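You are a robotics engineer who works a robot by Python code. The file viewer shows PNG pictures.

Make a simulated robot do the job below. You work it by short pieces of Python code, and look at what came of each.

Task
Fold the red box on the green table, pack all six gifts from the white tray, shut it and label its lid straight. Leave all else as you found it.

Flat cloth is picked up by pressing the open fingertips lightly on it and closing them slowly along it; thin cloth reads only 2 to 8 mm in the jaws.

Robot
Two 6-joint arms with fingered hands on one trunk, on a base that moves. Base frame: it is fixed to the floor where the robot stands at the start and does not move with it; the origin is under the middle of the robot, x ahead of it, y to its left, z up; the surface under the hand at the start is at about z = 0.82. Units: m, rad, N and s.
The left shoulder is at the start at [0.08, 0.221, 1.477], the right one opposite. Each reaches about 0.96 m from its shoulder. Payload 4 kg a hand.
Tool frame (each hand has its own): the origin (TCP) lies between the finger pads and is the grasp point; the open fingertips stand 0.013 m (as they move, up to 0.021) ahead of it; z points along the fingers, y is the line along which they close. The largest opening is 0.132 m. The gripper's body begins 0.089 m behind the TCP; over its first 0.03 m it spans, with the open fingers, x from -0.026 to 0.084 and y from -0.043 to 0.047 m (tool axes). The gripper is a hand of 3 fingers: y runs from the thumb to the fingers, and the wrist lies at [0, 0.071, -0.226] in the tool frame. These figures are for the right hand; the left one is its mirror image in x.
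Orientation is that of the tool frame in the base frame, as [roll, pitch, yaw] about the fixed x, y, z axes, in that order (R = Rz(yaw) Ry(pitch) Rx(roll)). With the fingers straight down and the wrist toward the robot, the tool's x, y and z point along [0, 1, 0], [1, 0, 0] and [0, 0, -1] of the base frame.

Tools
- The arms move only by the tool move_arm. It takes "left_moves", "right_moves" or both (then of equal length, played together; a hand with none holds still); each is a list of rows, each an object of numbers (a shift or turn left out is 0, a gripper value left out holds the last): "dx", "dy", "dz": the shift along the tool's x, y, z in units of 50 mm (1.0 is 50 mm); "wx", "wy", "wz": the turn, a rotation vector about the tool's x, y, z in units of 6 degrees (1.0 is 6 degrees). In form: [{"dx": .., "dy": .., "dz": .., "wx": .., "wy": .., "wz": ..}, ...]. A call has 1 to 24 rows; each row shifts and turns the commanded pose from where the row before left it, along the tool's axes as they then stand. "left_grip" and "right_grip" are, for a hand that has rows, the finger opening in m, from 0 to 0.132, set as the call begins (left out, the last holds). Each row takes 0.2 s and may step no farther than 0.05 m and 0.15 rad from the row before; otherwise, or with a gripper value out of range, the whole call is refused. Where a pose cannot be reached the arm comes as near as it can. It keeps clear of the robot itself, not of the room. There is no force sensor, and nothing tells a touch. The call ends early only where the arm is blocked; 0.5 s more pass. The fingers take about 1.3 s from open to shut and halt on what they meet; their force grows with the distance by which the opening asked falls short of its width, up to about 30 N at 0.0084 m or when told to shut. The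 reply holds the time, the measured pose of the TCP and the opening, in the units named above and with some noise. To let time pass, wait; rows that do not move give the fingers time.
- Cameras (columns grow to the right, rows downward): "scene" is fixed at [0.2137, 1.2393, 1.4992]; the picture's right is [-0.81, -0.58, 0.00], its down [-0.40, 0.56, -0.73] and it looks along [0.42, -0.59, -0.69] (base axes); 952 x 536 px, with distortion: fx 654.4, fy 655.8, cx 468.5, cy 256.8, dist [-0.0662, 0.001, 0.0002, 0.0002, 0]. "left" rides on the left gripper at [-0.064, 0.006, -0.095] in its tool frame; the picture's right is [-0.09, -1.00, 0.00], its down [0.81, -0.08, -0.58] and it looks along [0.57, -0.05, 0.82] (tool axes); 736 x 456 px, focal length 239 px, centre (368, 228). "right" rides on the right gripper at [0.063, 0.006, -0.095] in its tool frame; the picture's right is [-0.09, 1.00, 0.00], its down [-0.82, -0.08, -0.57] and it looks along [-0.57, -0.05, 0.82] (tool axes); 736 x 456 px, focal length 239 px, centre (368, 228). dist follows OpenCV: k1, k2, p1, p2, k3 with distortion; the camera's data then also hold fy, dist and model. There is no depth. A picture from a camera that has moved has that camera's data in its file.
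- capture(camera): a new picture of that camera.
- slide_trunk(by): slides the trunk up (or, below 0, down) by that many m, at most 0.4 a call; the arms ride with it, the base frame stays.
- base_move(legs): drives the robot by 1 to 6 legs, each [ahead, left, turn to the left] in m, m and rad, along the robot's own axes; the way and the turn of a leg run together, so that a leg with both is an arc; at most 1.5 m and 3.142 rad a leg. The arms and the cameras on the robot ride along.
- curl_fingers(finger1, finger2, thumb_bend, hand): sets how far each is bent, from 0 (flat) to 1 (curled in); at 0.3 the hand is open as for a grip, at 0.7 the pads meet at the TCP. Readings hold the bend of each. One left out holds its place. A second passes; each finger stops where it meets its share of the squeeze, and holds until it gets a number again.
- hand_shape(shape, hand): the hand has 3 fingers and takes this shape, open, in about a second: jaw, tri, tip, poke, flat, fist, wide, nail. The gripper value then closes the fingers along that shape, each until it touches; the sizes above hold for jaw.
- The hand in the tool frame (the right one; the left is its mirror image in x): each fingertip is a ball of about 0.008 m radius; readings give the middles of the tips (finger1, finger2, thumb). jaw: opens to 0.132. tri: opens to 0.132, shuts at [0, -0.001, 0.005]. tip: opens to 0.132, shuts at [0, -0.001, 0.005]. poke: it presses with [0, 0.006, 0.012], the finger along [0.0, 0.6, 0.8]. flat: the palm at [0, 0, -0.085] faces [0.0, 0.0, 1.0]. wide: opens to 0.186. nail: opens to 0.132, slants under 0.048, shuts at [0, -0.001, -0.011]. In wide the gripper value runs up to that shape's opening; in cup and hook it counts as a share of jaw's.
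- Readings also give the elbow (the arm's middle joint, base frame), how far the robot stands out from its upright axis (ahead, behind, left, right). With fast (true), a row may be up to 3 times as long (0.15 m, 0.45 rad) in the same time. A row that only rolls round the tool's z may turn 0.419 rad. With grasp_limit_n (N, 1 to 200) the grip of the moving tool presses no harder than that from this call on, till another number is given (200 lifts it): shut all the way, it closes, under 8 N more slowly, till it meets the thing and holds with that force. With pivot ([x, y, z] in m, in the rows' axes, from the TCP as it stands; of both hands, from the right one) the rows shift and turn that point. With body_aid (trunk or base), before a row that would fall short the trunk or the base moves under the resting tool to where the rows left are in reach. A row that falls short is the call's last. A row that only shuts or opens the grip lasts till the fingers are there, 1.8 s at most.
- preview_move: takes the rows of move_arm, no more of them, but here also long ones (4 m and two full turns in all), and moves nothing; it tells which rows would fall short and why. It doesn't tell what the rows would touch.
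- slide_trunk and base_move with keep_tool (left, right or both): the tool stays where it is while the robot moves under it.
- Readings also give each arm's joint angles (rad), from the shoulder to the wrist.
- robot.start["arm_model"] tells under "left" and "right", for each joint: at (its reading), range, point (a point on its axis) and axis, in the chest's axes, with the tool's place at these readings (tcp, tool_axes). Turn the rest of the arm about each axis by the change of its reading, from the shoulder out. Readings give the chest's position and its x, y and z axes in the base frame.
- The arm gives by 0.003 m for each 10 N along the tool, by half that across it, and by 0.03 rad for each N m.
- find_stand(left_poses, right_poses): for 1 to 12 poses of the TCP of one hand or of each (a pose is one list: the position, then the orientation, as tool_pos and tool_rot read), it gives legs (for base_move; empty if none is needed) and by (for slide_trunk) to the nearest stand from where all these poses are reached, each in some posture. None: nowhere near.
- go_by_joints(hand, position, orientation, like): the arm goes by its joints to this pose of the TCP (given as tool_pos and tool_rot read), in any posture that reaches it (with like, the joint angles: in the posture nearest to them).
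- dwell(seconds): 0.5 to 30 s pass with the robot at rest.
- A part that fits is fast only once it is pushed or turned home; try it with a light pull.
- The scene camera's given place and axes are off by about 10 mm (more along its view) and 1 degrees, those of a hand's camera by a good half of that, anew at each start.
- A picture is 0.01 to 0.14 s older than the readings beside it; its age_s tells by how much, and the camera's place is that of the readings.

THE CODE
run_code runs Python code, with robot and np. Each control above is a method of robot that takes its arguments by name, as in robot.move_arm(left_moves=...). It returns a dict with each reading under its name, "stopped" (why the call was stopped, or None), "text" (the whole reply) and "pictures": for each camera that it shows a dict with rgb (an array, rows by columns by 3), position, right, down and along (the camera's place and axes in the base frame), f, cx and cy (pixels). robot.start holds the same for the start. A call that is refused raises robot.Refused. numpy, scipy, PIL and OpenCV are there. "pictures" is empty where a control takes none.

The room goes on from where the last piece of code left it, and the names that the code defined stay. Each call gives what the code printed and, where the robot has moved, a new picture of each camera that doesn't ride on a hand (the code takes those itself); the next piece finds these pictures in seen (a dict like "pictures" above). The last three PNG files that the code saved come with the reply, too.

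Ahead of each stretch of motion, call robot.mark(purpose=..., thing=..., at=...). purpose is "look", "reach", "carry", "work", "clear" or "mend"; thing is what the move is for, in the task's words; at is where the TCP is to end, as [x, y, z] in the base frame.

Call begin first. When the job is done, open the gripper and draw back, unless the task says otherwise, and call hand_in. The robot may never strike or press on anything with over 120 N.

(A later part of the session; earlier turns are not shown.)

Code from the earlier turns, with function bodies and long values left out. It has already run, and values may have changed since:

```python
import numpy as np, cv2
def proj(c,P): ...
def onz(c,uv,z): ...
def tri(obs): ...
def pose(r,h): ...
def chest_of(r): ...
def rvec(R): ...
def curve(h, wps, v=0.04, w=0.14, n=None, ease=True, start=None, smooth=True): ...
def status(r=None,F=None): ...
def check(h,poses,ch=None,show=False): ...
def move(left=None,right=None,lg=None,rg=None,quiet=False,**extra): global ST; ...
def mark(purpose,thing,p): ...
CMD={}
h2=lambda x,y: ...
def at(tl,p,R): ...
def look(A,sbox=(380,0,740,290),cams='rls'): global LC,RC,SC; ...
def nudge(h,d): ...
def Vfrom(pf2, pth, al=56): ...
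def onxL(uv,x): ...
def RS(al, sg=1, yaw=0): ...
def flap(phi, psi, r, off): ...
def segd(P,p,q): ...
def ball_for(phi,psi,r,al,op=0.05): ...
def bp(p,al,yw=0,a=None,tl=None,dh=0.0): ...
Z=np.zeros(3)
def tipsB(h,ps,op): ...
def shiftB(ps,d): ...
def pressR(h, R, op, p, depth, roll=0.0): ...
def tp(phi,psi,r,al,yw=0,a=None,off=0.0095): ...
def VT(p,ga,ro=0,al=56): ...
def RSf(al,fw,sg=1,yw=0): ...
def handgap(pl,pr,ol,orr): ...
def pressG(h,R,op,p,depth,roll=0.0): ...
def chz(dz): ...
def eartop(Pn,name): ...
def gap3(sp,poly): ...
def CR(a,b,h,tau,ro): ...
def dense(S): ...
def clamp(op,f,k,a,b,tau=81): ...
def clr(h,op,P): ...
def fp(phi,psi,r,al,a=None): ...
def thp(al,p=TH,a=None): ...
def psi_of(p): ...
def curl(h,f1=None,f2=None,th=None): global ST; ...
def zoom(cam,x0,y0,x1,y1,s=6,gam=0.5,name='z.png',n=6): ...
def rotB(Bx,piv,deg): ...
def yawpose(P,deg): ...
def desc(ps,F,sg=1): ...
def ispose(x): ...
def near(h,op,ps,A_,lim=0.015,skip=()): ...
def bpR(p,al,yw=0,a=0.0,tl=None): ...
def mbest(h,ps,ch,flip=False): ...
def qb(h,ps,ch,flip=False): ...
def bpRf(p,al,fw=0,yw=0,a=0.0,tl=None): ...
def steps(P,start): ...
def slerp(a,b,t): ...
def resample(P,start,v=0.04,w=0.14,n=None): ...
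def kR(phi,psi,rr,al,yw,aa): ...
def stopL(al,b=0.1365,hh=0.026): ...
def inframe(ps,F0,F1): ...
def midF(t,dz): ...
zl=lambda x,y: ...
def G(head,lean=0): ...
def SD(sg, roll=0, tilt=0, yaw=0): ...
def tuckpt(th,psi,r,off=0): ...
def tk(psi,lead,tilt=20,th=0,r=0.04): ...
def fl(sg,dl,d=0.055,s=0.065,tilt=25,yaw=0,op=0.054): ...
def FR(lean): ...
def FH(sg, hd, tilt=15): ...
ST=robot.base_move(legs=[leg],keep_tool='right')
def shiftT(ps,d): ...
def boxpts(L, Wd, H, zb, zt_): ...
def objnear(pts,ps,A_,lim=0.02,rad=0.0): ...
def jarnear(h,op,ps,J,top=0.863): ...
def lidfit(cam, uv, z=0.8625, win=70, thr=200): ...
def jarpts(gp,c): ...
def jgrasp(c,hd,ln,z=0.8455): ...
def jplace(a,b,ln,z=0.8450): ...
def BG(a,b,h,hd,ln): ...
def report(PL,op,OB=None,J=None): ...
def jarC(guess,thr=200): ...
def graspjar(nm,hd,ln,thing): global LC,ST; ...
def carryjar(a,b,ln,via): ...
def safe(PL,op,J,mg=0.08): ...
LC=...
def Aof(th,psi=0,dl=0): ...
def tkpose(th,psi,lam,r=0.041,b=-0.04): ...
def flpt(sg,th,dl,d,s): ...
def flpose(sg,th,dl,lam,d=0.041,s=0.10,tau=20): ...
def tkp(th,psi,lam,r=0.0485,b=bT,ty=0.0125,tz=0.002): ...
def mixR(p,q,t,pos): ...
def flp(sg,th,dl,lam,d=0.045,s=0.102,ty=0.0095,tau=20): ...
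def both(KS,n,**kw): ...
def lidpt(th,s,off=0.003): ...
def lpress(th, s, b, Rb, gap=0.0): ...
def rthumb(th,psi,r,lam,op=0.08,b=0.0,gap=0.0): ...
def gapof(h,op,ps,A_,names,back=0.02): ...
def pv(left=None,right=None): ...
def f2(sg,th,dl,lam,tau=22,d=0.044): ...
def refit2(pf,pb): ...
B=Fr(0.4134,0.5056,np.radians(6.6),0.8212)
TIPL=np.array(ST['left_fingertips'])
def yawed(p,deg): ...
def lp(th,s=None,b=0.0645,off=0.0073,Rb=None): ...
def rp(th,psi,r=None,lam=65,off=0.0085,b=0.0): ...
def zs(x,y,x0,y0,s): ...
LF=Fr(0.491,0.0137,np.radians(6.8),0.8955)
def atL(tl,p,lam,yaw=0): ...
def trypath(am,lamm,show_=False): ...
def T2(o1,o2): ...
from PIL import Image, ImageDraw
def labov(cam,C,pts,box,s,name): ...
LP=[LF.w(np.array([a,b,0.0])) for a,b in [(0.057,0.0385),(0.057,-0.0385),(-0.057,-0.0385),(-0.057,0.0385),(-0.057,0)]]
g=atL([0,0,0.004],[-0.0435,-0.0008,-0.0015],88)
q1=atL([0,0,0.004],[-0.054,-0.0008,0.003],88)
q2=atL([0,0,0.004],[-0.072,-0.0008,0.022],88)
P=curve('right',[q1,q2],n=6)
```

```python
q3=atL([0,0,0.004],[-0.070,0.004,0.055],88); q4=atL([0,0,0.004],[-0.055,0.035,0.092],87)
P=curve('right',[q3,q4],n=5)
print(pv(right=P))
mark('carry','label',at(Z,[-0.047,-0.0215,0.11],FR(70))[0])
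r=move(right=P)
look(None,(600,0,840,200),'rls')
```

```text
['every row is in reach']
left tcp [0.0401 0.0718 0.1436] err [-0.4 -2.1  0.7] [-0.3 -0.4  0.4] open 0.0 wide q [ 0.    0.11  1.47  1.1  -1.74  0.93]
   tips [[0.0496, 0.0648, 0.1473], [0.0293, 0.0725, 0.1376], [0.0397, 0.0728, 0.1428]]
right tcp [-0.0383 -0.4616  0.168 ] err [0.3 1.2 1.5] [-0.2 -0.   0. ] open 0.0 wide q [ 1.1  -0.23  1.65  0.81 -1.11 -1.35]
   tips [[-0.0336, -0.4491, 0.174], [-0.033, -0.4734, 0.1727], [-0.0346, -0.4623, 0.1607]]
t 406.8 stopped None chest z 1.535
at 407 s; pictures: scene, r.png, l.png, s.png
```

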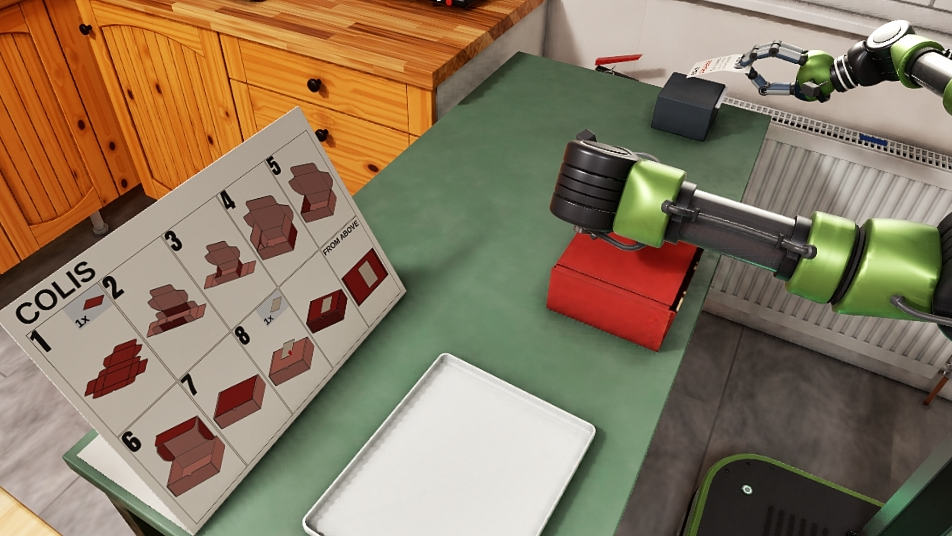

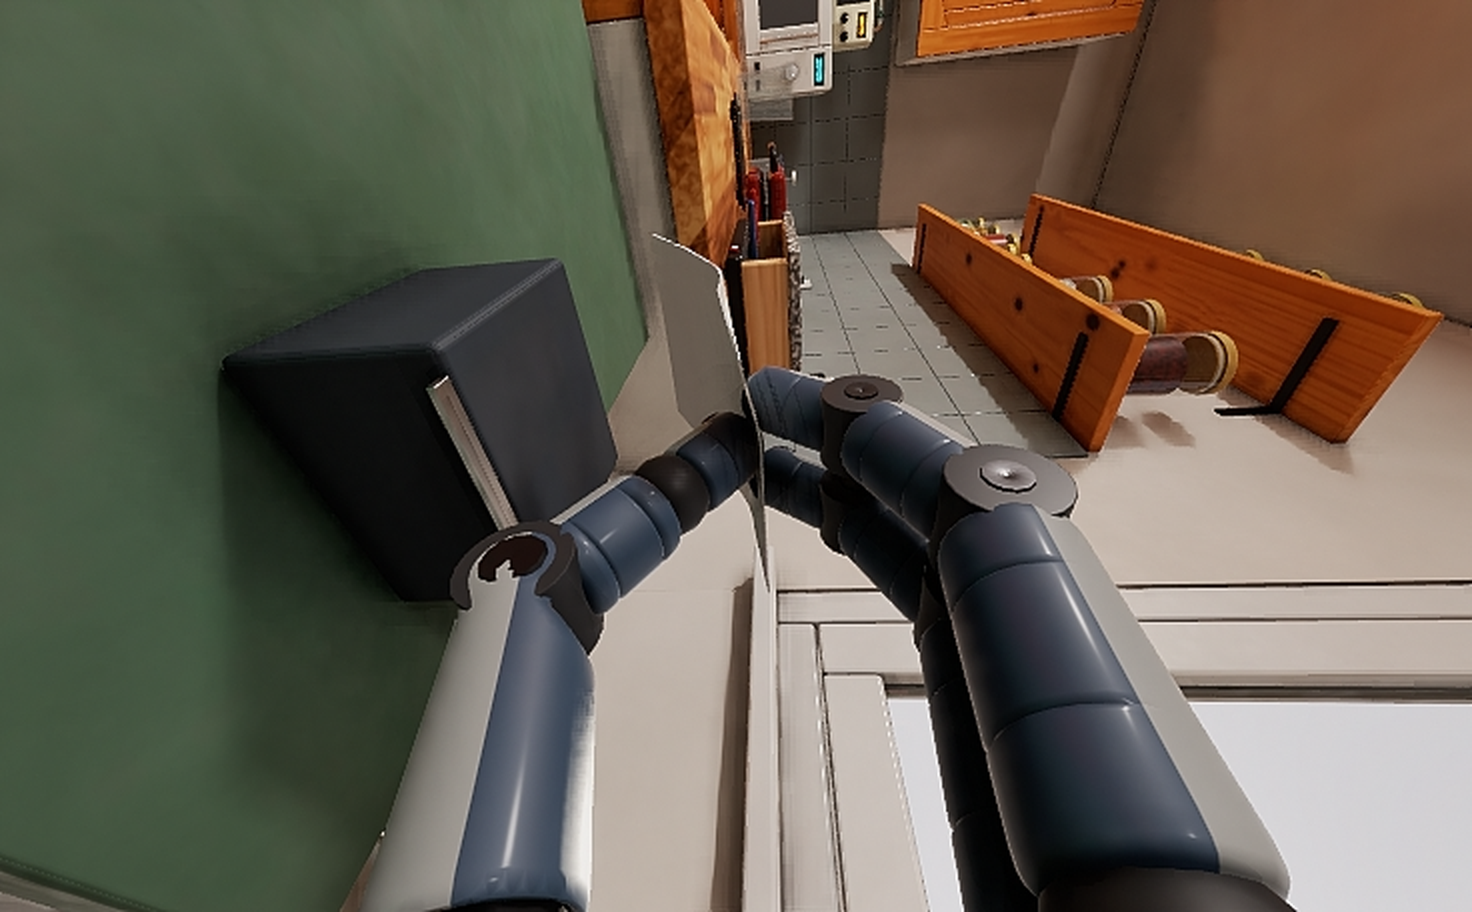

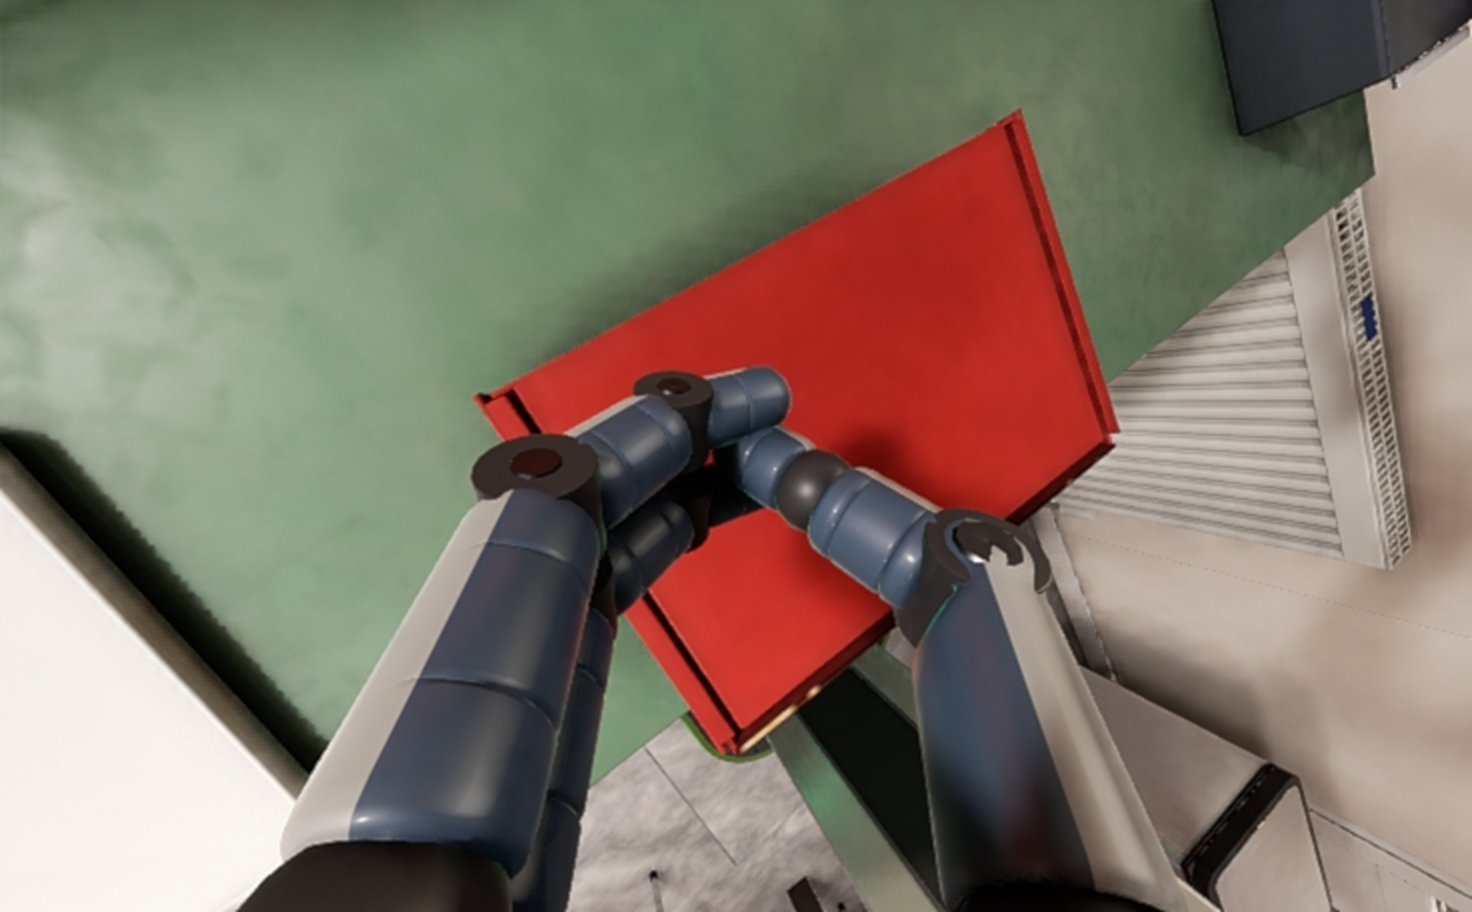

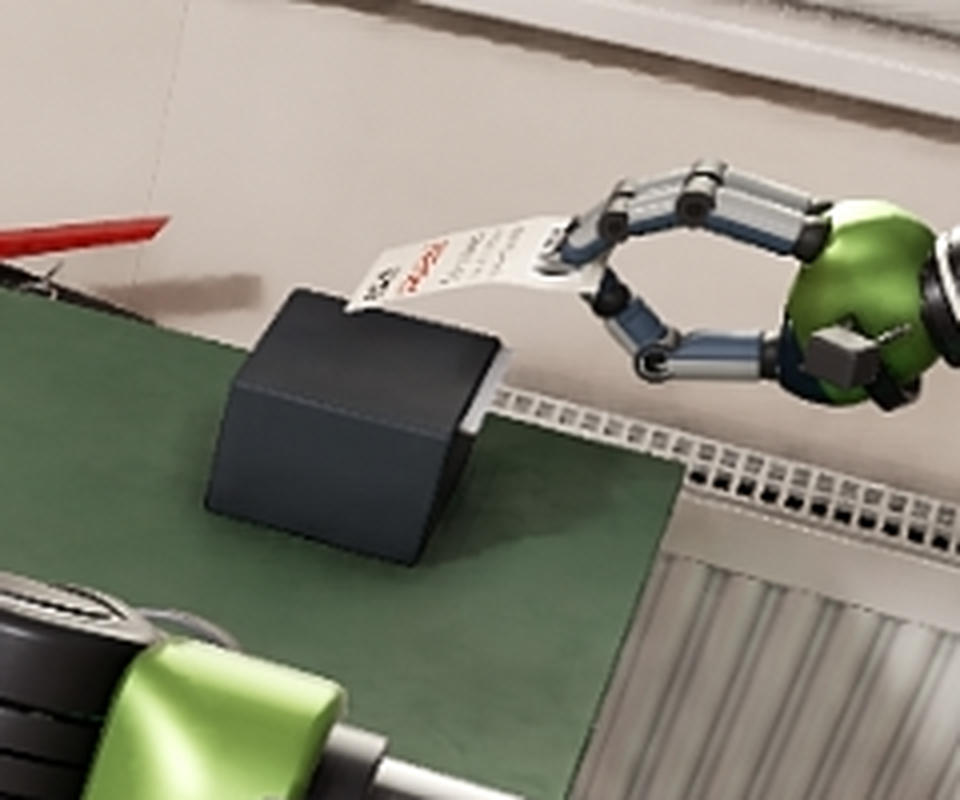

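```python
zoom('scene',675,42,765,90,s=16,gam=0.9,name='z1.png')
zoom('right',315,105,400,305,s=6,gam=0.9,name='z2.png')
```

```text
at 407 s; pictures: z1.png, z2.png
```

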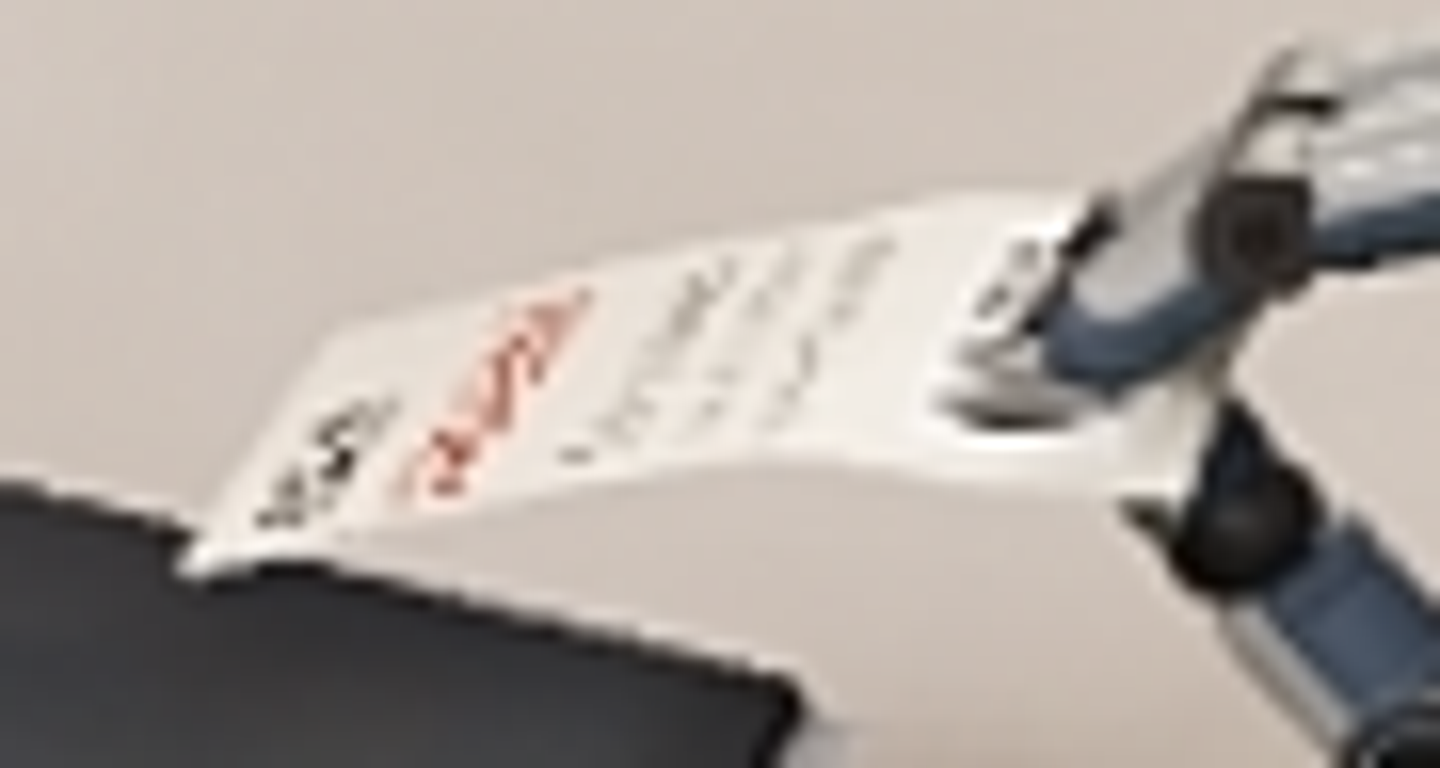

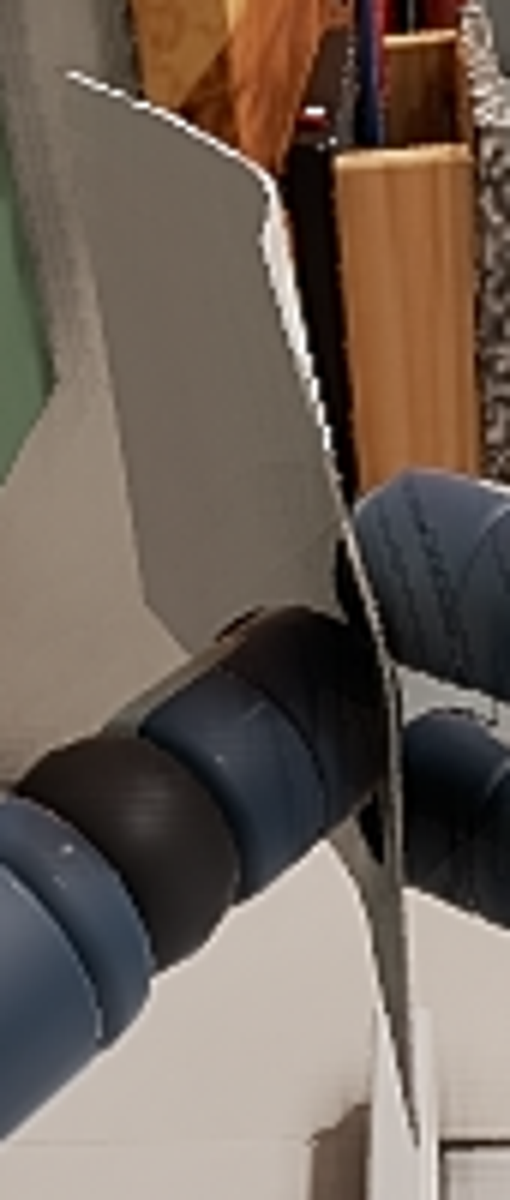

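```python
pr=pose(ST,'right')
for k,s_,r_ in [('FL',(172,577),(67,73)),('FR',(335,327),(146,603)),('NL',(1180,502),(265,255))]:
    t=tri([(SC,zs(*s_,675,42,16)),(RC,zs(*r_,315,105,6))])
    print(k,'box rel. TCP',np.round(B.l(t[0])-B.l(pr[0]),4),'res',round(float(t[1][0]),4))
print(np.round(B.R.T@pr[1],3))
```

```text
FL box rel. TCP [ 0.0965  0.0358 -0.0392] res 0.0012
FR box rel. TCP [ 0.0963 -0.0409 -0.0401] res 0.0002
NL box rel. TCP [-0.0092  0.0403 -0.0017] res 0.0013
[[-0.004  0.052  0.999]
 [ 1.     0.003  0.004]
 [-0.003  0.999 -0.052]]
at 407 s; pictures: none, as the robot has not moved
```

```python
A=Aof(90,90,89); A['f']=87.5
for lam in (80,75,70,65,60,55):
    out=[]
    for op in (0.0,0.02):
        for hh in np.arange(0.09,0.15,0.001):
            p=at(Z,[-0.044,-0.02,hh],FR(lam))
            if gapof('right',op,p,A,('lid','front','tuck'),back=-1)>0.003: out.append(round(hh,3)); break
    print(lam,out)
hov=at(Z,[-0.030,-0.019,0.163],FR(76))
c=CMD['right']
for am in (0.03,0.05):
    W=[at(Z,[am-0.03,-0.38,0.18],FR(82)),at(Z,[am,-0.28,0.185],FR(77)),at(Z,[am-0.035,-0.15,0.178],FR(76)),hov]
    P=curve('right',W,v=0.033)
    print(am,len(P),pv(right=P),round(min(handgap(CMD['left'],q,0,0) for q in P),3)); check('right',P)
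```

```text
80 [np.float64(0.124), np.float64(0.131)]
75 [np.float64(0.12), np.float64(0.128)]
70 [np.float64(0.117), np.float64(0.125)]
65 [np.float64(0.114), np.float64(0.122)]
60 [np.float64(0.112), np.float64(0.119)]
55 [np.float64(0.11), np.float64(0.116)]
0.03 16 ["right hand would fall short: row 7 (row 7: the arm would meet the robot's body; short by 0.007 m and 0.0 rad; another posture of the arm reaches the last pose; with body_aid the robot looks for a place from which the rows are in reach)"] 0.061
right 16 rows; margins [0.82 0.81 0.75 0.7  0.67 0.64 0.62 0.6  0.58 0.57 0.57 0.59 0.62 0.65 0.7  0.72] max dq 0.20 end q [-0.85 -0.33  1.84 -0.52 -1.13  1.01]
0.05 16 ['every row is in reach'] 0.061
right 16 rows; margins [0.83 0.83 0.78 0.74 0.7  0.68 0.65 0.64 0.62 0.61 0.61 0.62 0.64 0.66 0.7  0.72] max dq 0.18 end q [-0.85 -0.33  1.84 -0.52 -1.13  1.01]
at 407 s; pictures: scene
```

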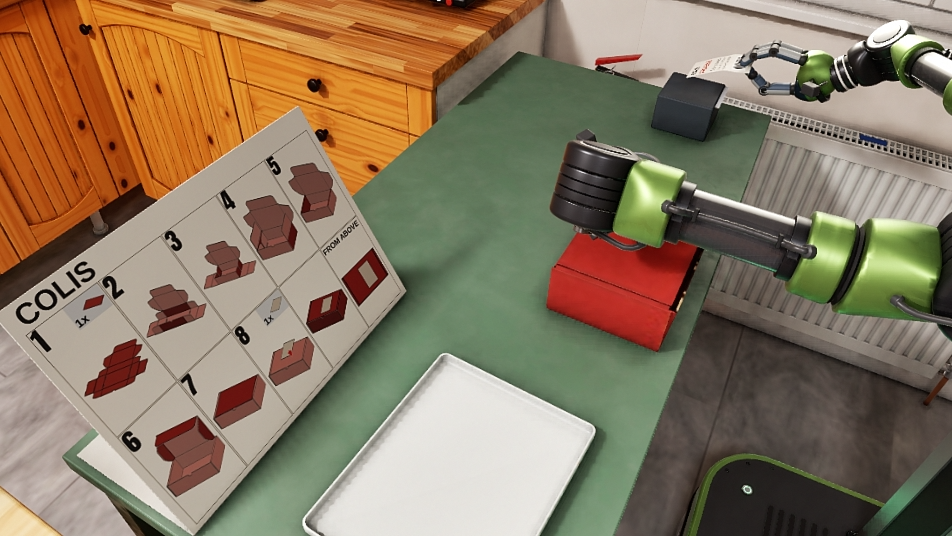

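```python
mark('carry','label',hov[0])
r=move(right=P)
look(None,(480,100,860,380),'rls')
```

```text
left tcp [0.0401 0.0724 0.1436] err [-0.5 -1.5  0.7] [-0.3 -0.4  0.4] open 0.0 wide q [ 0.    0.11  1.47  1.1  -1.74  0.93]
   tips [[0.0496, 0.0654, 0.1473], [0.0293, 0.0731, 0.1376], [0.0396, 0.0734, 0.1428]]
right tcp [-0.034  -0.0165  0.1629] err [-4.   2.5 -0.1] [-0.1  0.   0.1] open 0.0 wide q [-0.87 -0.34  1.85 -0.53 -1.14  1.02]
   tips [[-0.0284, -0.0046, 0.1677], [-0.0282, -0.0284, 0.167], [-0.0318, -0.0172, 0.155]]
t 410.5 stopped None chest z 1.5353
at 411 s; pictures: scene, r.png, l.png, s.png
```

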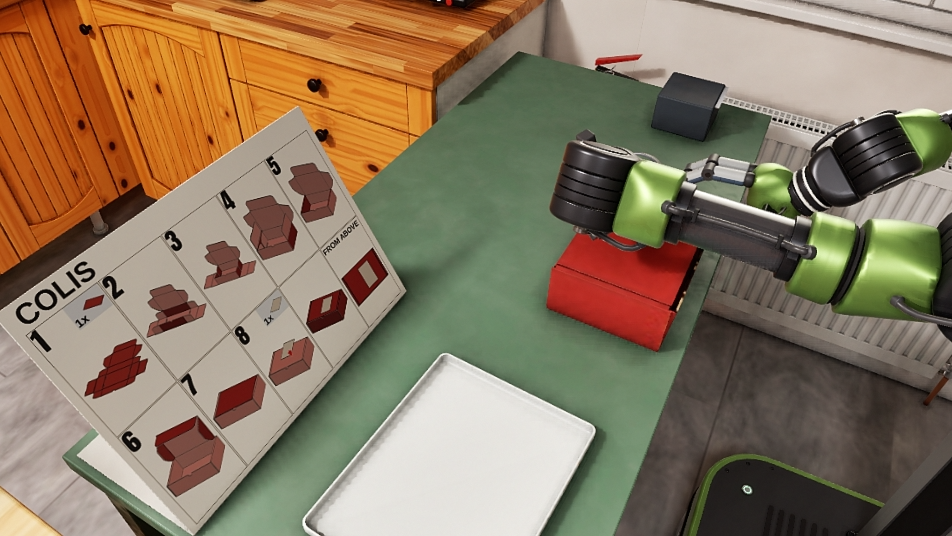

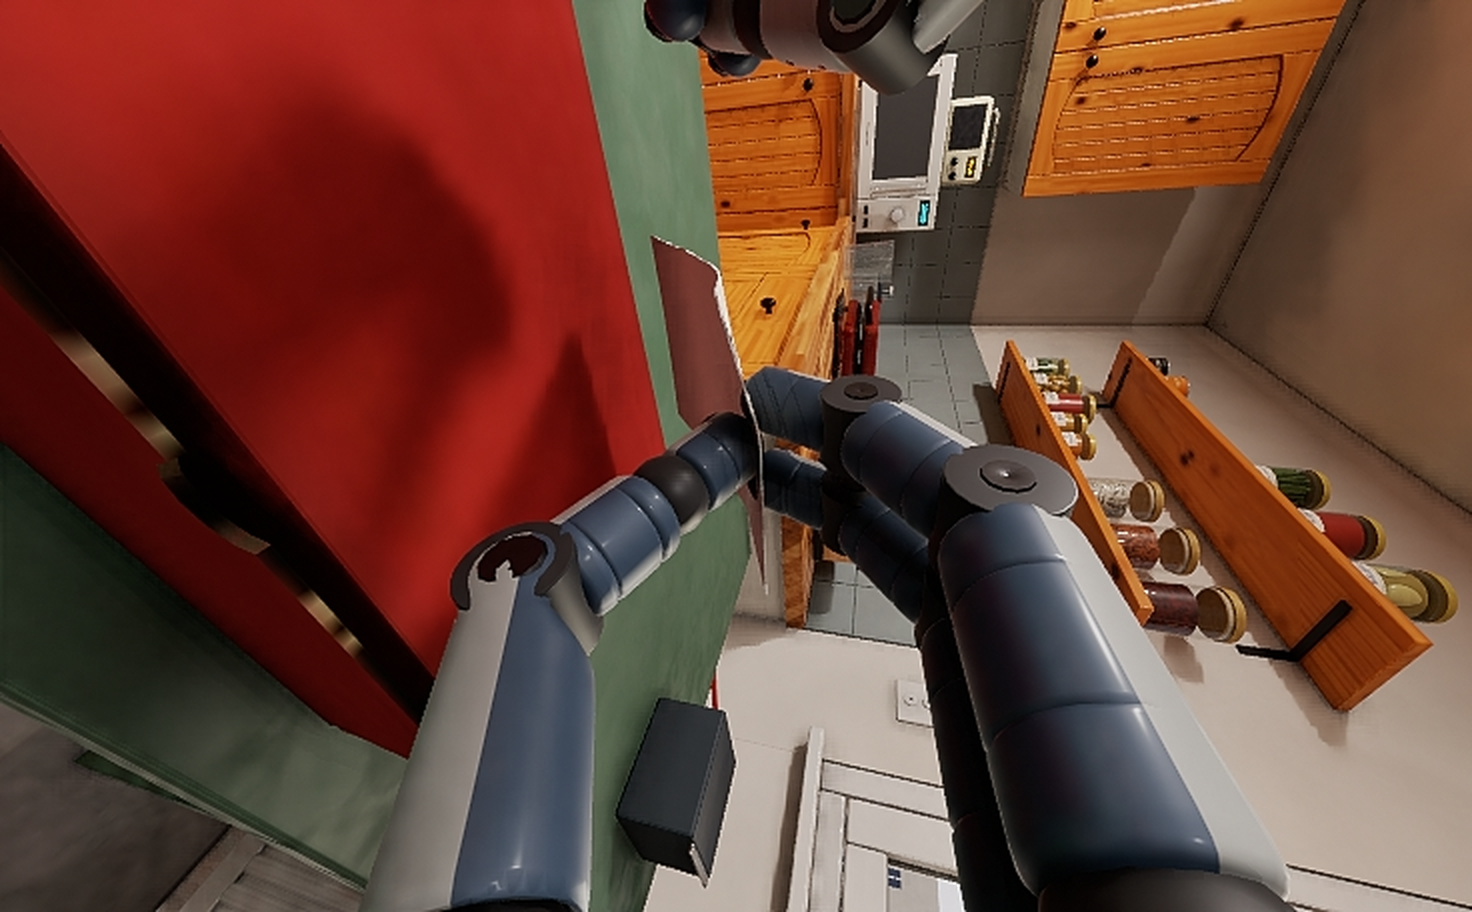

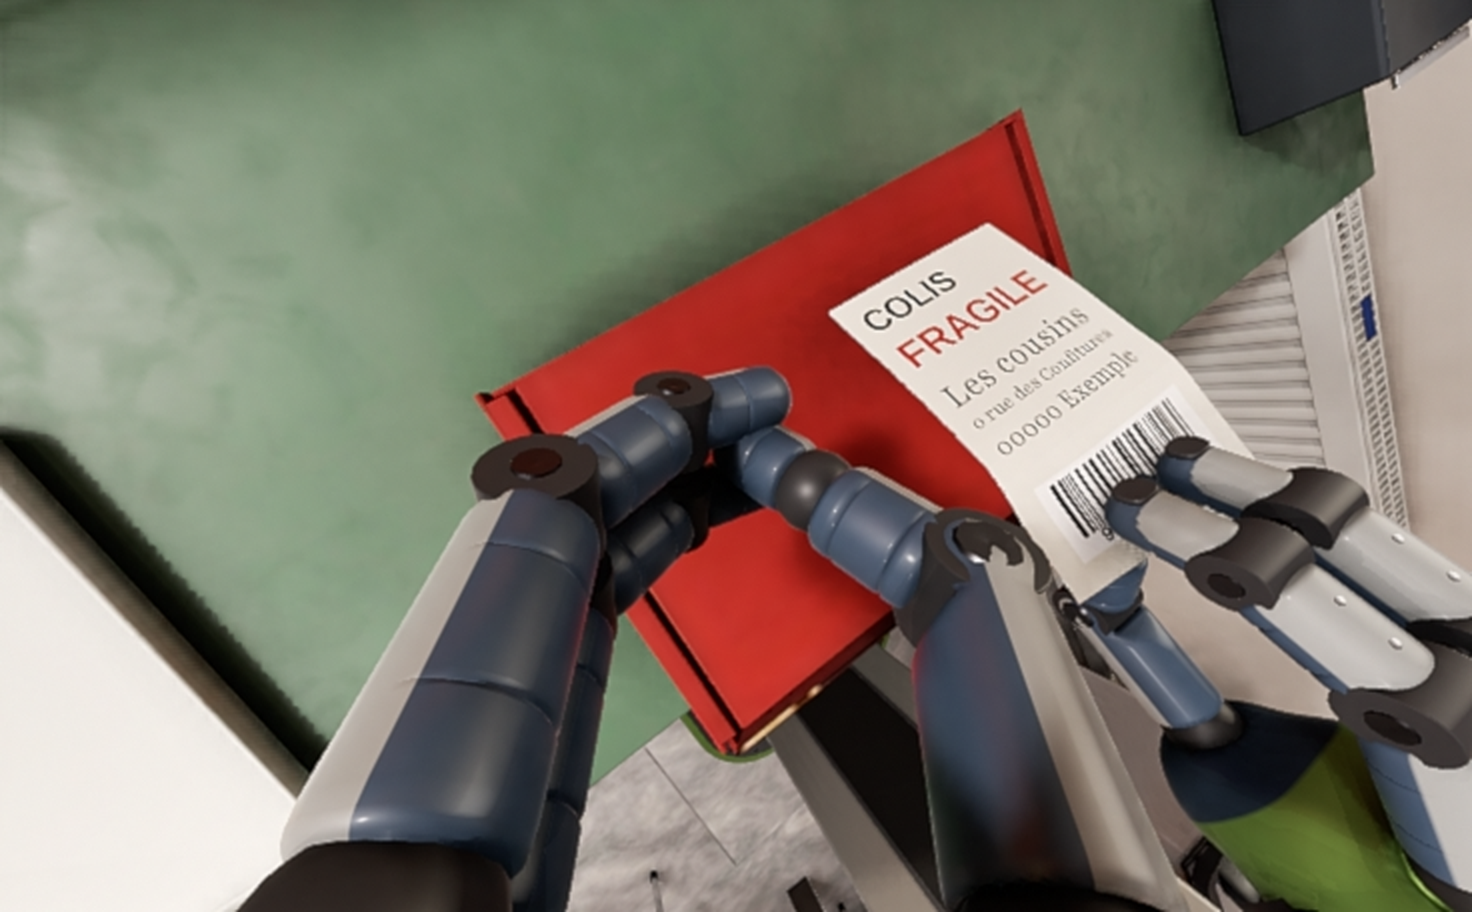

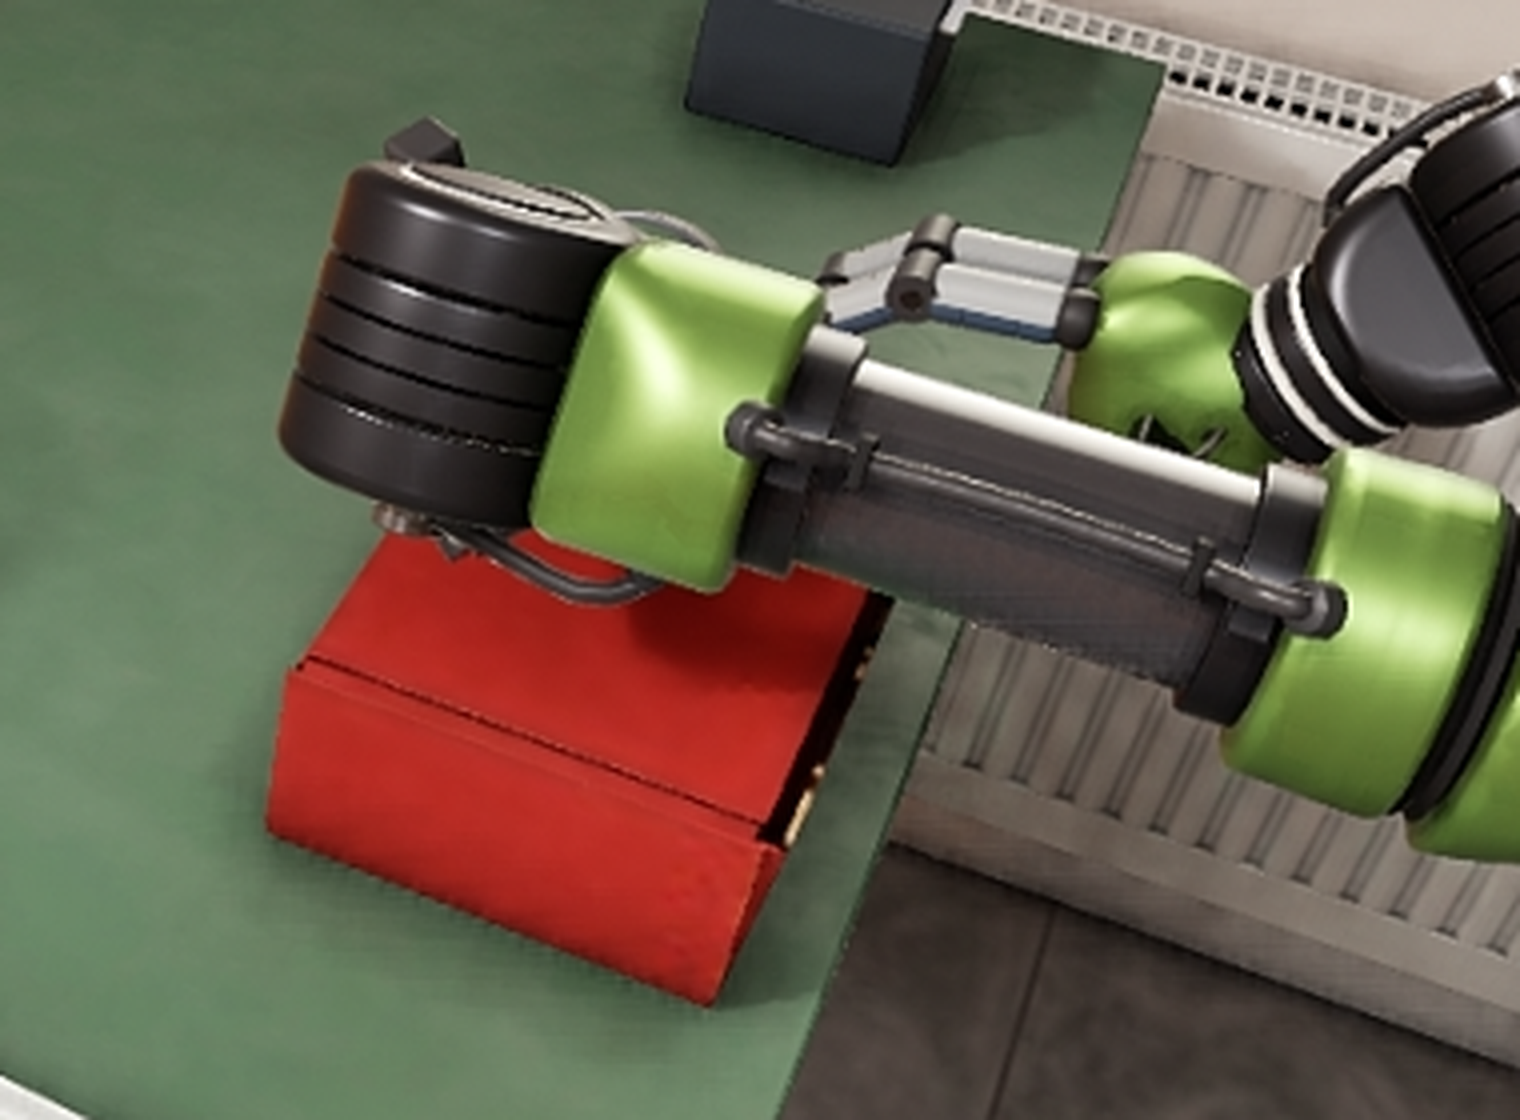

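```python
zoom('left',400,45,640,315,s=5,gam=0.9,name='z1.png')
zoom('right',315,105,400,305,s=6,gam=0.9,name='z2.png')
```

```text
at 411 s; pictures: z1.png, z2.png
```

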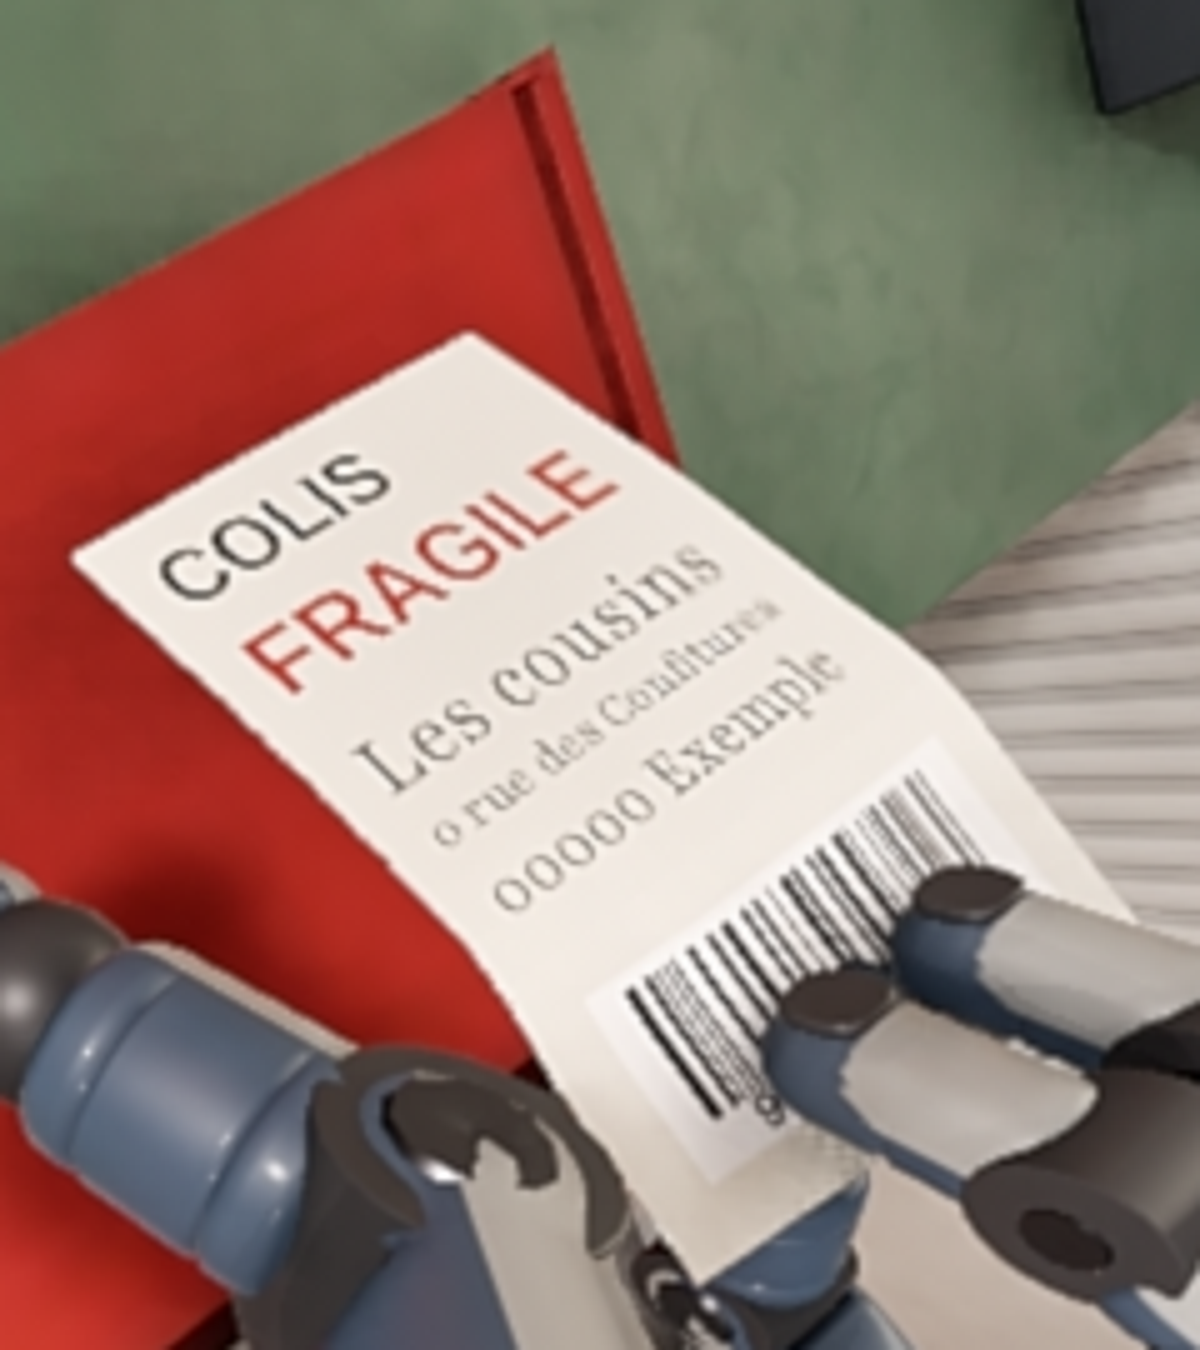

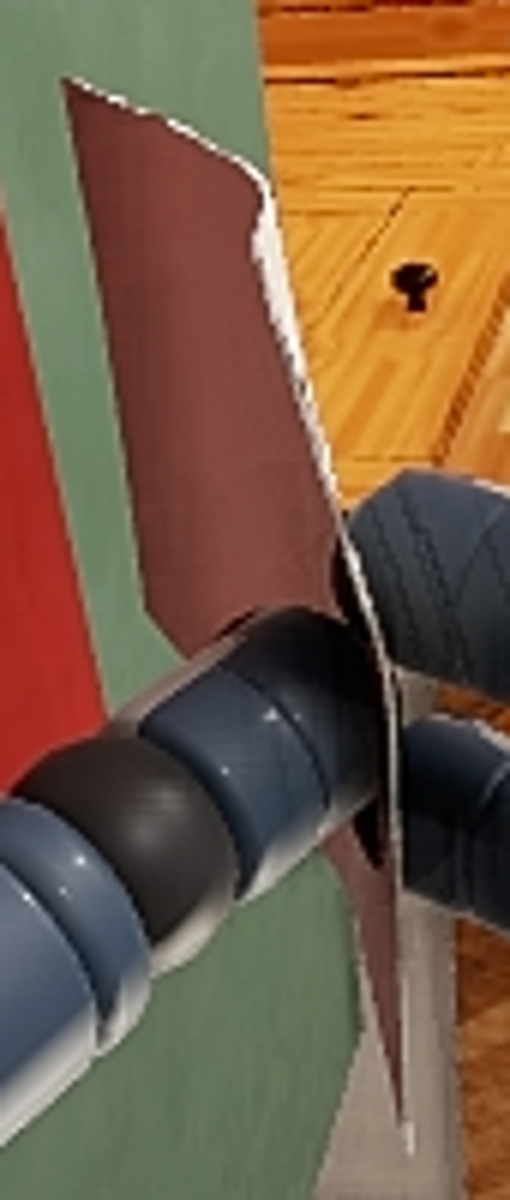

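```python
zL=lambda x,y: zs(x,y,400,45,5); zR=lambda x,y: zs(x,y,315,105,6)
for k,l_,r_ in [('FL',(68,556),(62,78)),('FR',(470,328),(145,607)),('NL',(700,1288),(256,245)),('kinkL',(467,940),(255,175))]:
    print(k,T2((LC,zL(*l_)),(RC,zR(*r_))))
zt=0.8212+0.0805
print('left cam: box top corners')
for k,uv in [('back L',h2(475,397)),('back R',zL(553,46)),('front R',h2(1119,433)),('front L',h2(725,753)),('lid back R',zL(510,92)),('lid front L',h2(743,727)),('lid front R',h2(1102,433)),('back edge',zL(0,350)),('back edge',h2(600,341))]:
    print(k,np.round(B.l(onz(LC,uv,zt)),4))
print('right cam: lid edges')
for k,uv in [('back',h2(572,0)),('back',h2(664,445)),('front',h2(0,147)),('front',h2(432,680))]:
    print(k,np.round(B.l(onz(RC,uv,zt)),4))
```

```text
FL (array([0.054 , 0.0184, 0.1086]), 0.0002)
FR (array([ 0.0529, -0.0573,  0.1075]), 0.0001)
NL (array([-0.0401,  0.0225,  0.1642]), 0.0023)
kinkL (array([0.    , 0.0186, 0.1501]), 0.0001)
left cam: box top corners
back L [0.0838 0.1266 0.0805]
back R [ 0.0848 -0.1252  0.0805]
front R [-0.0796 -0.1243  0.0805]
front L [-0.0803  0.1258  0.0805]
lid back R [ 0.0814 -0.1128  0.0805]
lid front L [-0.0759  0.1144  0.0805]
lid front R [-0.073  -0.1133  0.0805]
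back edge [ 0.0829 -0.0022  0.0805]
back edge [0.0811 0.0838 0.0805]
right cam: lid edges
back [0.0852 0.0911 0.0805]
back [ 0.0839 -0.0982  0.0805]
front [-0.0784  0.0552  0.0805]
front [-0.0784 -0.0692  0.0805]
at 411 s; pictures: none, as the robot has not moved
```

```python
def RL(p,lam): 
    q=at(Z,p,FR(lam)); return yawed(q,0.6)
tch=RL([-0.026,-0.021,0.137],76); low=RL([-0.035,-0.021,0.117],63)
print(gapof('right',0,low,A,('lid','front','tuck'),back=-1))
def lflat(a,b,Rb,h=0.0877):
    R=at(Z,[0,0,0],Rb)[1]; zs_=(TIPL@R.T)[:,2]; c_=TIPL.mean(0)
    p=at(c_,[a,b,h],Rb)
    return (p[0]+np.array([0,0,(R@c_)[2]-zs_.min()]),p[1])
ch=chest_of(ST)
res_=[]
for tilt in (35,45,55,65):
  for yaw in (20,30,40,52,65):
    for roll in (-90,-75,-60,-45,-28,-10):
        Rb=SD(1,roll,tilt,yaw); p=lflat(0.042,-0.018,Rb)
        m=mbest('left',p,ch)
        if m<0.1: continue
        g_=handgap(p,low,0,0); gl=gapof('left',0,p,A,('lid',))
        sl_=abs(p[1][2,0])
        res_.append((round(g_,3),tilt,yaw,roll,round(m,2),round(gl,3),round(np.degrees(np.arcsin(sl_)),0),round(np.degrees(np.linalg.norm(rvec(p[1].T@CMD['left'][1]))))))
for x in sorted(res_,reverse=True)[:30]: print(x)
```

```text
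0.007094943916669531
(np.float64(0.052), 65, 65, -45, np.float64(0.26), 0.007, np.float64(16.0), 44)
(np.float64(0.052), 45, 65, -60, np.float64(0.41), 0.005, np.float64(12.0), 40)
(np.float64(0.051), 35, 65, -75, np.float64(0.44), 0.003, np.float64(17.0), 46)
(np.float64(0.049), 55, 65, -45, np.float64(0.41), 0.007, np.float64(7.0), 35)
(np.float64(0.049), 35, 65, -60, np.float64(0.48), 0.006, np.float64(2.0), 32)
(np.float64(0.048), 35, 52, -60, np.float64(0.36), -0.0, np.float64(1.0), 30)
(np.float64(0.046), 55, 52, -45, np.float64(0.31), 0.003, np.float64(3.0), 32)
(np.float64(0.045), 45, 65, -45, np.float64(0.48), 0.007, np.float64(3.0), 27)
(np.float64(0.044), 65, 65, -28, np.float64(0.43), 0.011, np.float64(1.0), 30)
(np.float64(0.042), 45, 52, -45, np.float64(0.35), 0.003, np.float64(6.0), 23)
(np.float64(0.041), 45, 40, -45, np.float64(0.25), -0.001, np.float64(10.0), 26)
(np.float64(0.039), 65, 52, -28, np.float64(0.31), 0.008, np.float64(2.0), 27)
(np.float64(0.039), 35, 65, -45, np.float64(0.59), 0.007, np.float64(12.0), 19)
(np.float64(0.038), 55, 65, -28, np.float64(0.52), 0.01, np.float64(9.0), 21)
(np.float64(0.038), 35, 52, -45, np.float64(0.43), 0.002, np.float64(15.0), 15)
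(np.float64(0.038), 35, 40, -45, np.float64(0.28), -0.002, np.float64(19.0), 19)
(np.float64(0.036), 65, 40, -28, np.float64(0.22), 0.005, np.float64(6.0), 30)
(np.float64(0.034), 55, 52, -28, np.float64(0.37), 0.007, np.float64(12.0), 17)
(np.float64(0.033), 55, 40, -28, np.float64(0.24), 0.005, np.float64(15.0), 21)
(np.float64(0.033), 55, 30, -28, np.float64(0.17), 0.003, np.float64(18.0), 28)
(np.float64(0.032), 45, 65, -28, np.float64(0.63), 0.01, np.float64(19.0), 15)
(np.float64(0.03), 65, 65, -10, np.float64(0.59), 0.013, np.float64(16.0), 20)
(np.float64(0.029), 45, 52, -28, np.float64(0.45), 0.006, np.float64(21.0), 7)
(np.float64(0.029), 45, 40, -28, np.float64(0.29), 0.004, np.float64(24.0), 14)
(np.float64(0.029), 45, 30, -28, np.float64(0.19), 0.002, np.float64(27.0), 23)
(np.float64(0.024), 65, 52, -10, np.float64(0.43), 0.012, np.float64(17.0), 17)
(np.float64(0.024), 35, 65, -28, np.float64(0.76), 0.008, np.float64(29.0), 13)
(np.float64(0.023), 55, 65, -10, np.float64(0.72), 0.012, np.float64(26.0), 16)
(np.float64(0.023), 35, 52, -28, np.float64(0.55), 0.005, np.float64(31.0), 3)
(np.float64(0.023), 35, 40, -28, np.float64(0.36), 0.002, np.float64(33.0), 12)
at 411 s; pictures: none, as the robot has not moved
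```

```python
import inspect
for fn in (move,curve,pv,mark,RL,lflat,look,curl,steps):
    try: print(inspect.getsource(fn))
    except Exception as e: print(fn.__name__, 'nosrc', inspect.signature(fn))
status()
look(None,(480,0,860,380))
```

```text
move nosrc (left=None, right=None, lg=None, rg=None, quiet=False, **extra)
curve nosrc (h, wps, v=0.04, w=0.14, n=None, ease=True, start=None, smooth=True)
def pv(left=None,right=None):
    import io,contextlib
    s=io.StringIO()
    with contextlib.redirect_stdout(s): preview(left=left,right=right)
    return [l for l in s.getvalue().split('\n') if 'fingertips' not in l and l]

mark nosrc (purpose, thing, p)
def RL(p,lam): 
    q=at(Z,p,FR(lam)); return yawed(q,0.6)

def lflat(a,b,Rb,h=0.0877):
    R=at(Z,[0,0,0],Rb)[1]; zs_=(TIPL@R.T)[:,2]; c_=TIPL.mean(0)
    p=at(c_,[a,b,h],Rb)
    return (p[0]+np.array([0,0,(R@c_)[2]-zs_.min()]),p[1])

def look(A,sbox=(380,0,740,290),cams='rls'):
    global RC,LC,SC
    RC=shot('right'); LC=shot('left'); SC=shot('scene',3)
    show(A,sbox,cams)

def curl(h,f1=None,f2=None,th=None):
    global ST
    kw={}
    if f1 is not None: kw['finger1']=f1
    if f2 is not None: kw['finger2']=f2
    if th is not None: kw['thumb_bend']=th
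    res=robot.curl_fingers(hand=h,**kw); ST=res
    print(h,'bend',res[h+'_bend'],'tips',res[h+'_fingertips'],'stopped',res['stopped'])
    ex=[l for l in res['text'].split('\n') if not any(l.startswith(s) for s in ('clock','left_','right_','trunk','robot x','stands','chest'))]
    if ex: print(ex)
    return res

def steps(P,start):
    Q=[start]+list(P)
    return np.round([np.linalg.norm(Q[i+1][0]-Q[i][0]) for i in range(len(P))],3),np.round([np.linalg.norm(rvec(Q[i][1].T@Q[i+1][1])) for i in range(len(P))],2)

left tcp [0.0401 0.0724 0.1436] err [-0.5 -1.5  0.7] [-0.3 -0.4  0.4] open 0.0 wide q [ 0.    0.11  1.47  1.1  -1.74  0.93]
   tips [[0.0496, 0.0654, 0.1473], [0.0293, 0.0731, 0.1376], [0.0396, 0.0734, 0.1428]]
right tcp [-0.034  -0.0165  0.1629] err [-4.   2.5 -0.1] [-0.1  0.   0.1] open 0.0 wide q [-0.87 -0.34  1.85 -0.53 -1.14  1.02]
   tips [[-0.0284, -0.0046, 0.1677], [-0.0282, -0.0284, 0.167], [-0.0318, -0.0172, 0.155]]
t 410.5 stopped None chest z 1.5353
at 411 s; pictures: r.png, l.png, s.png
```

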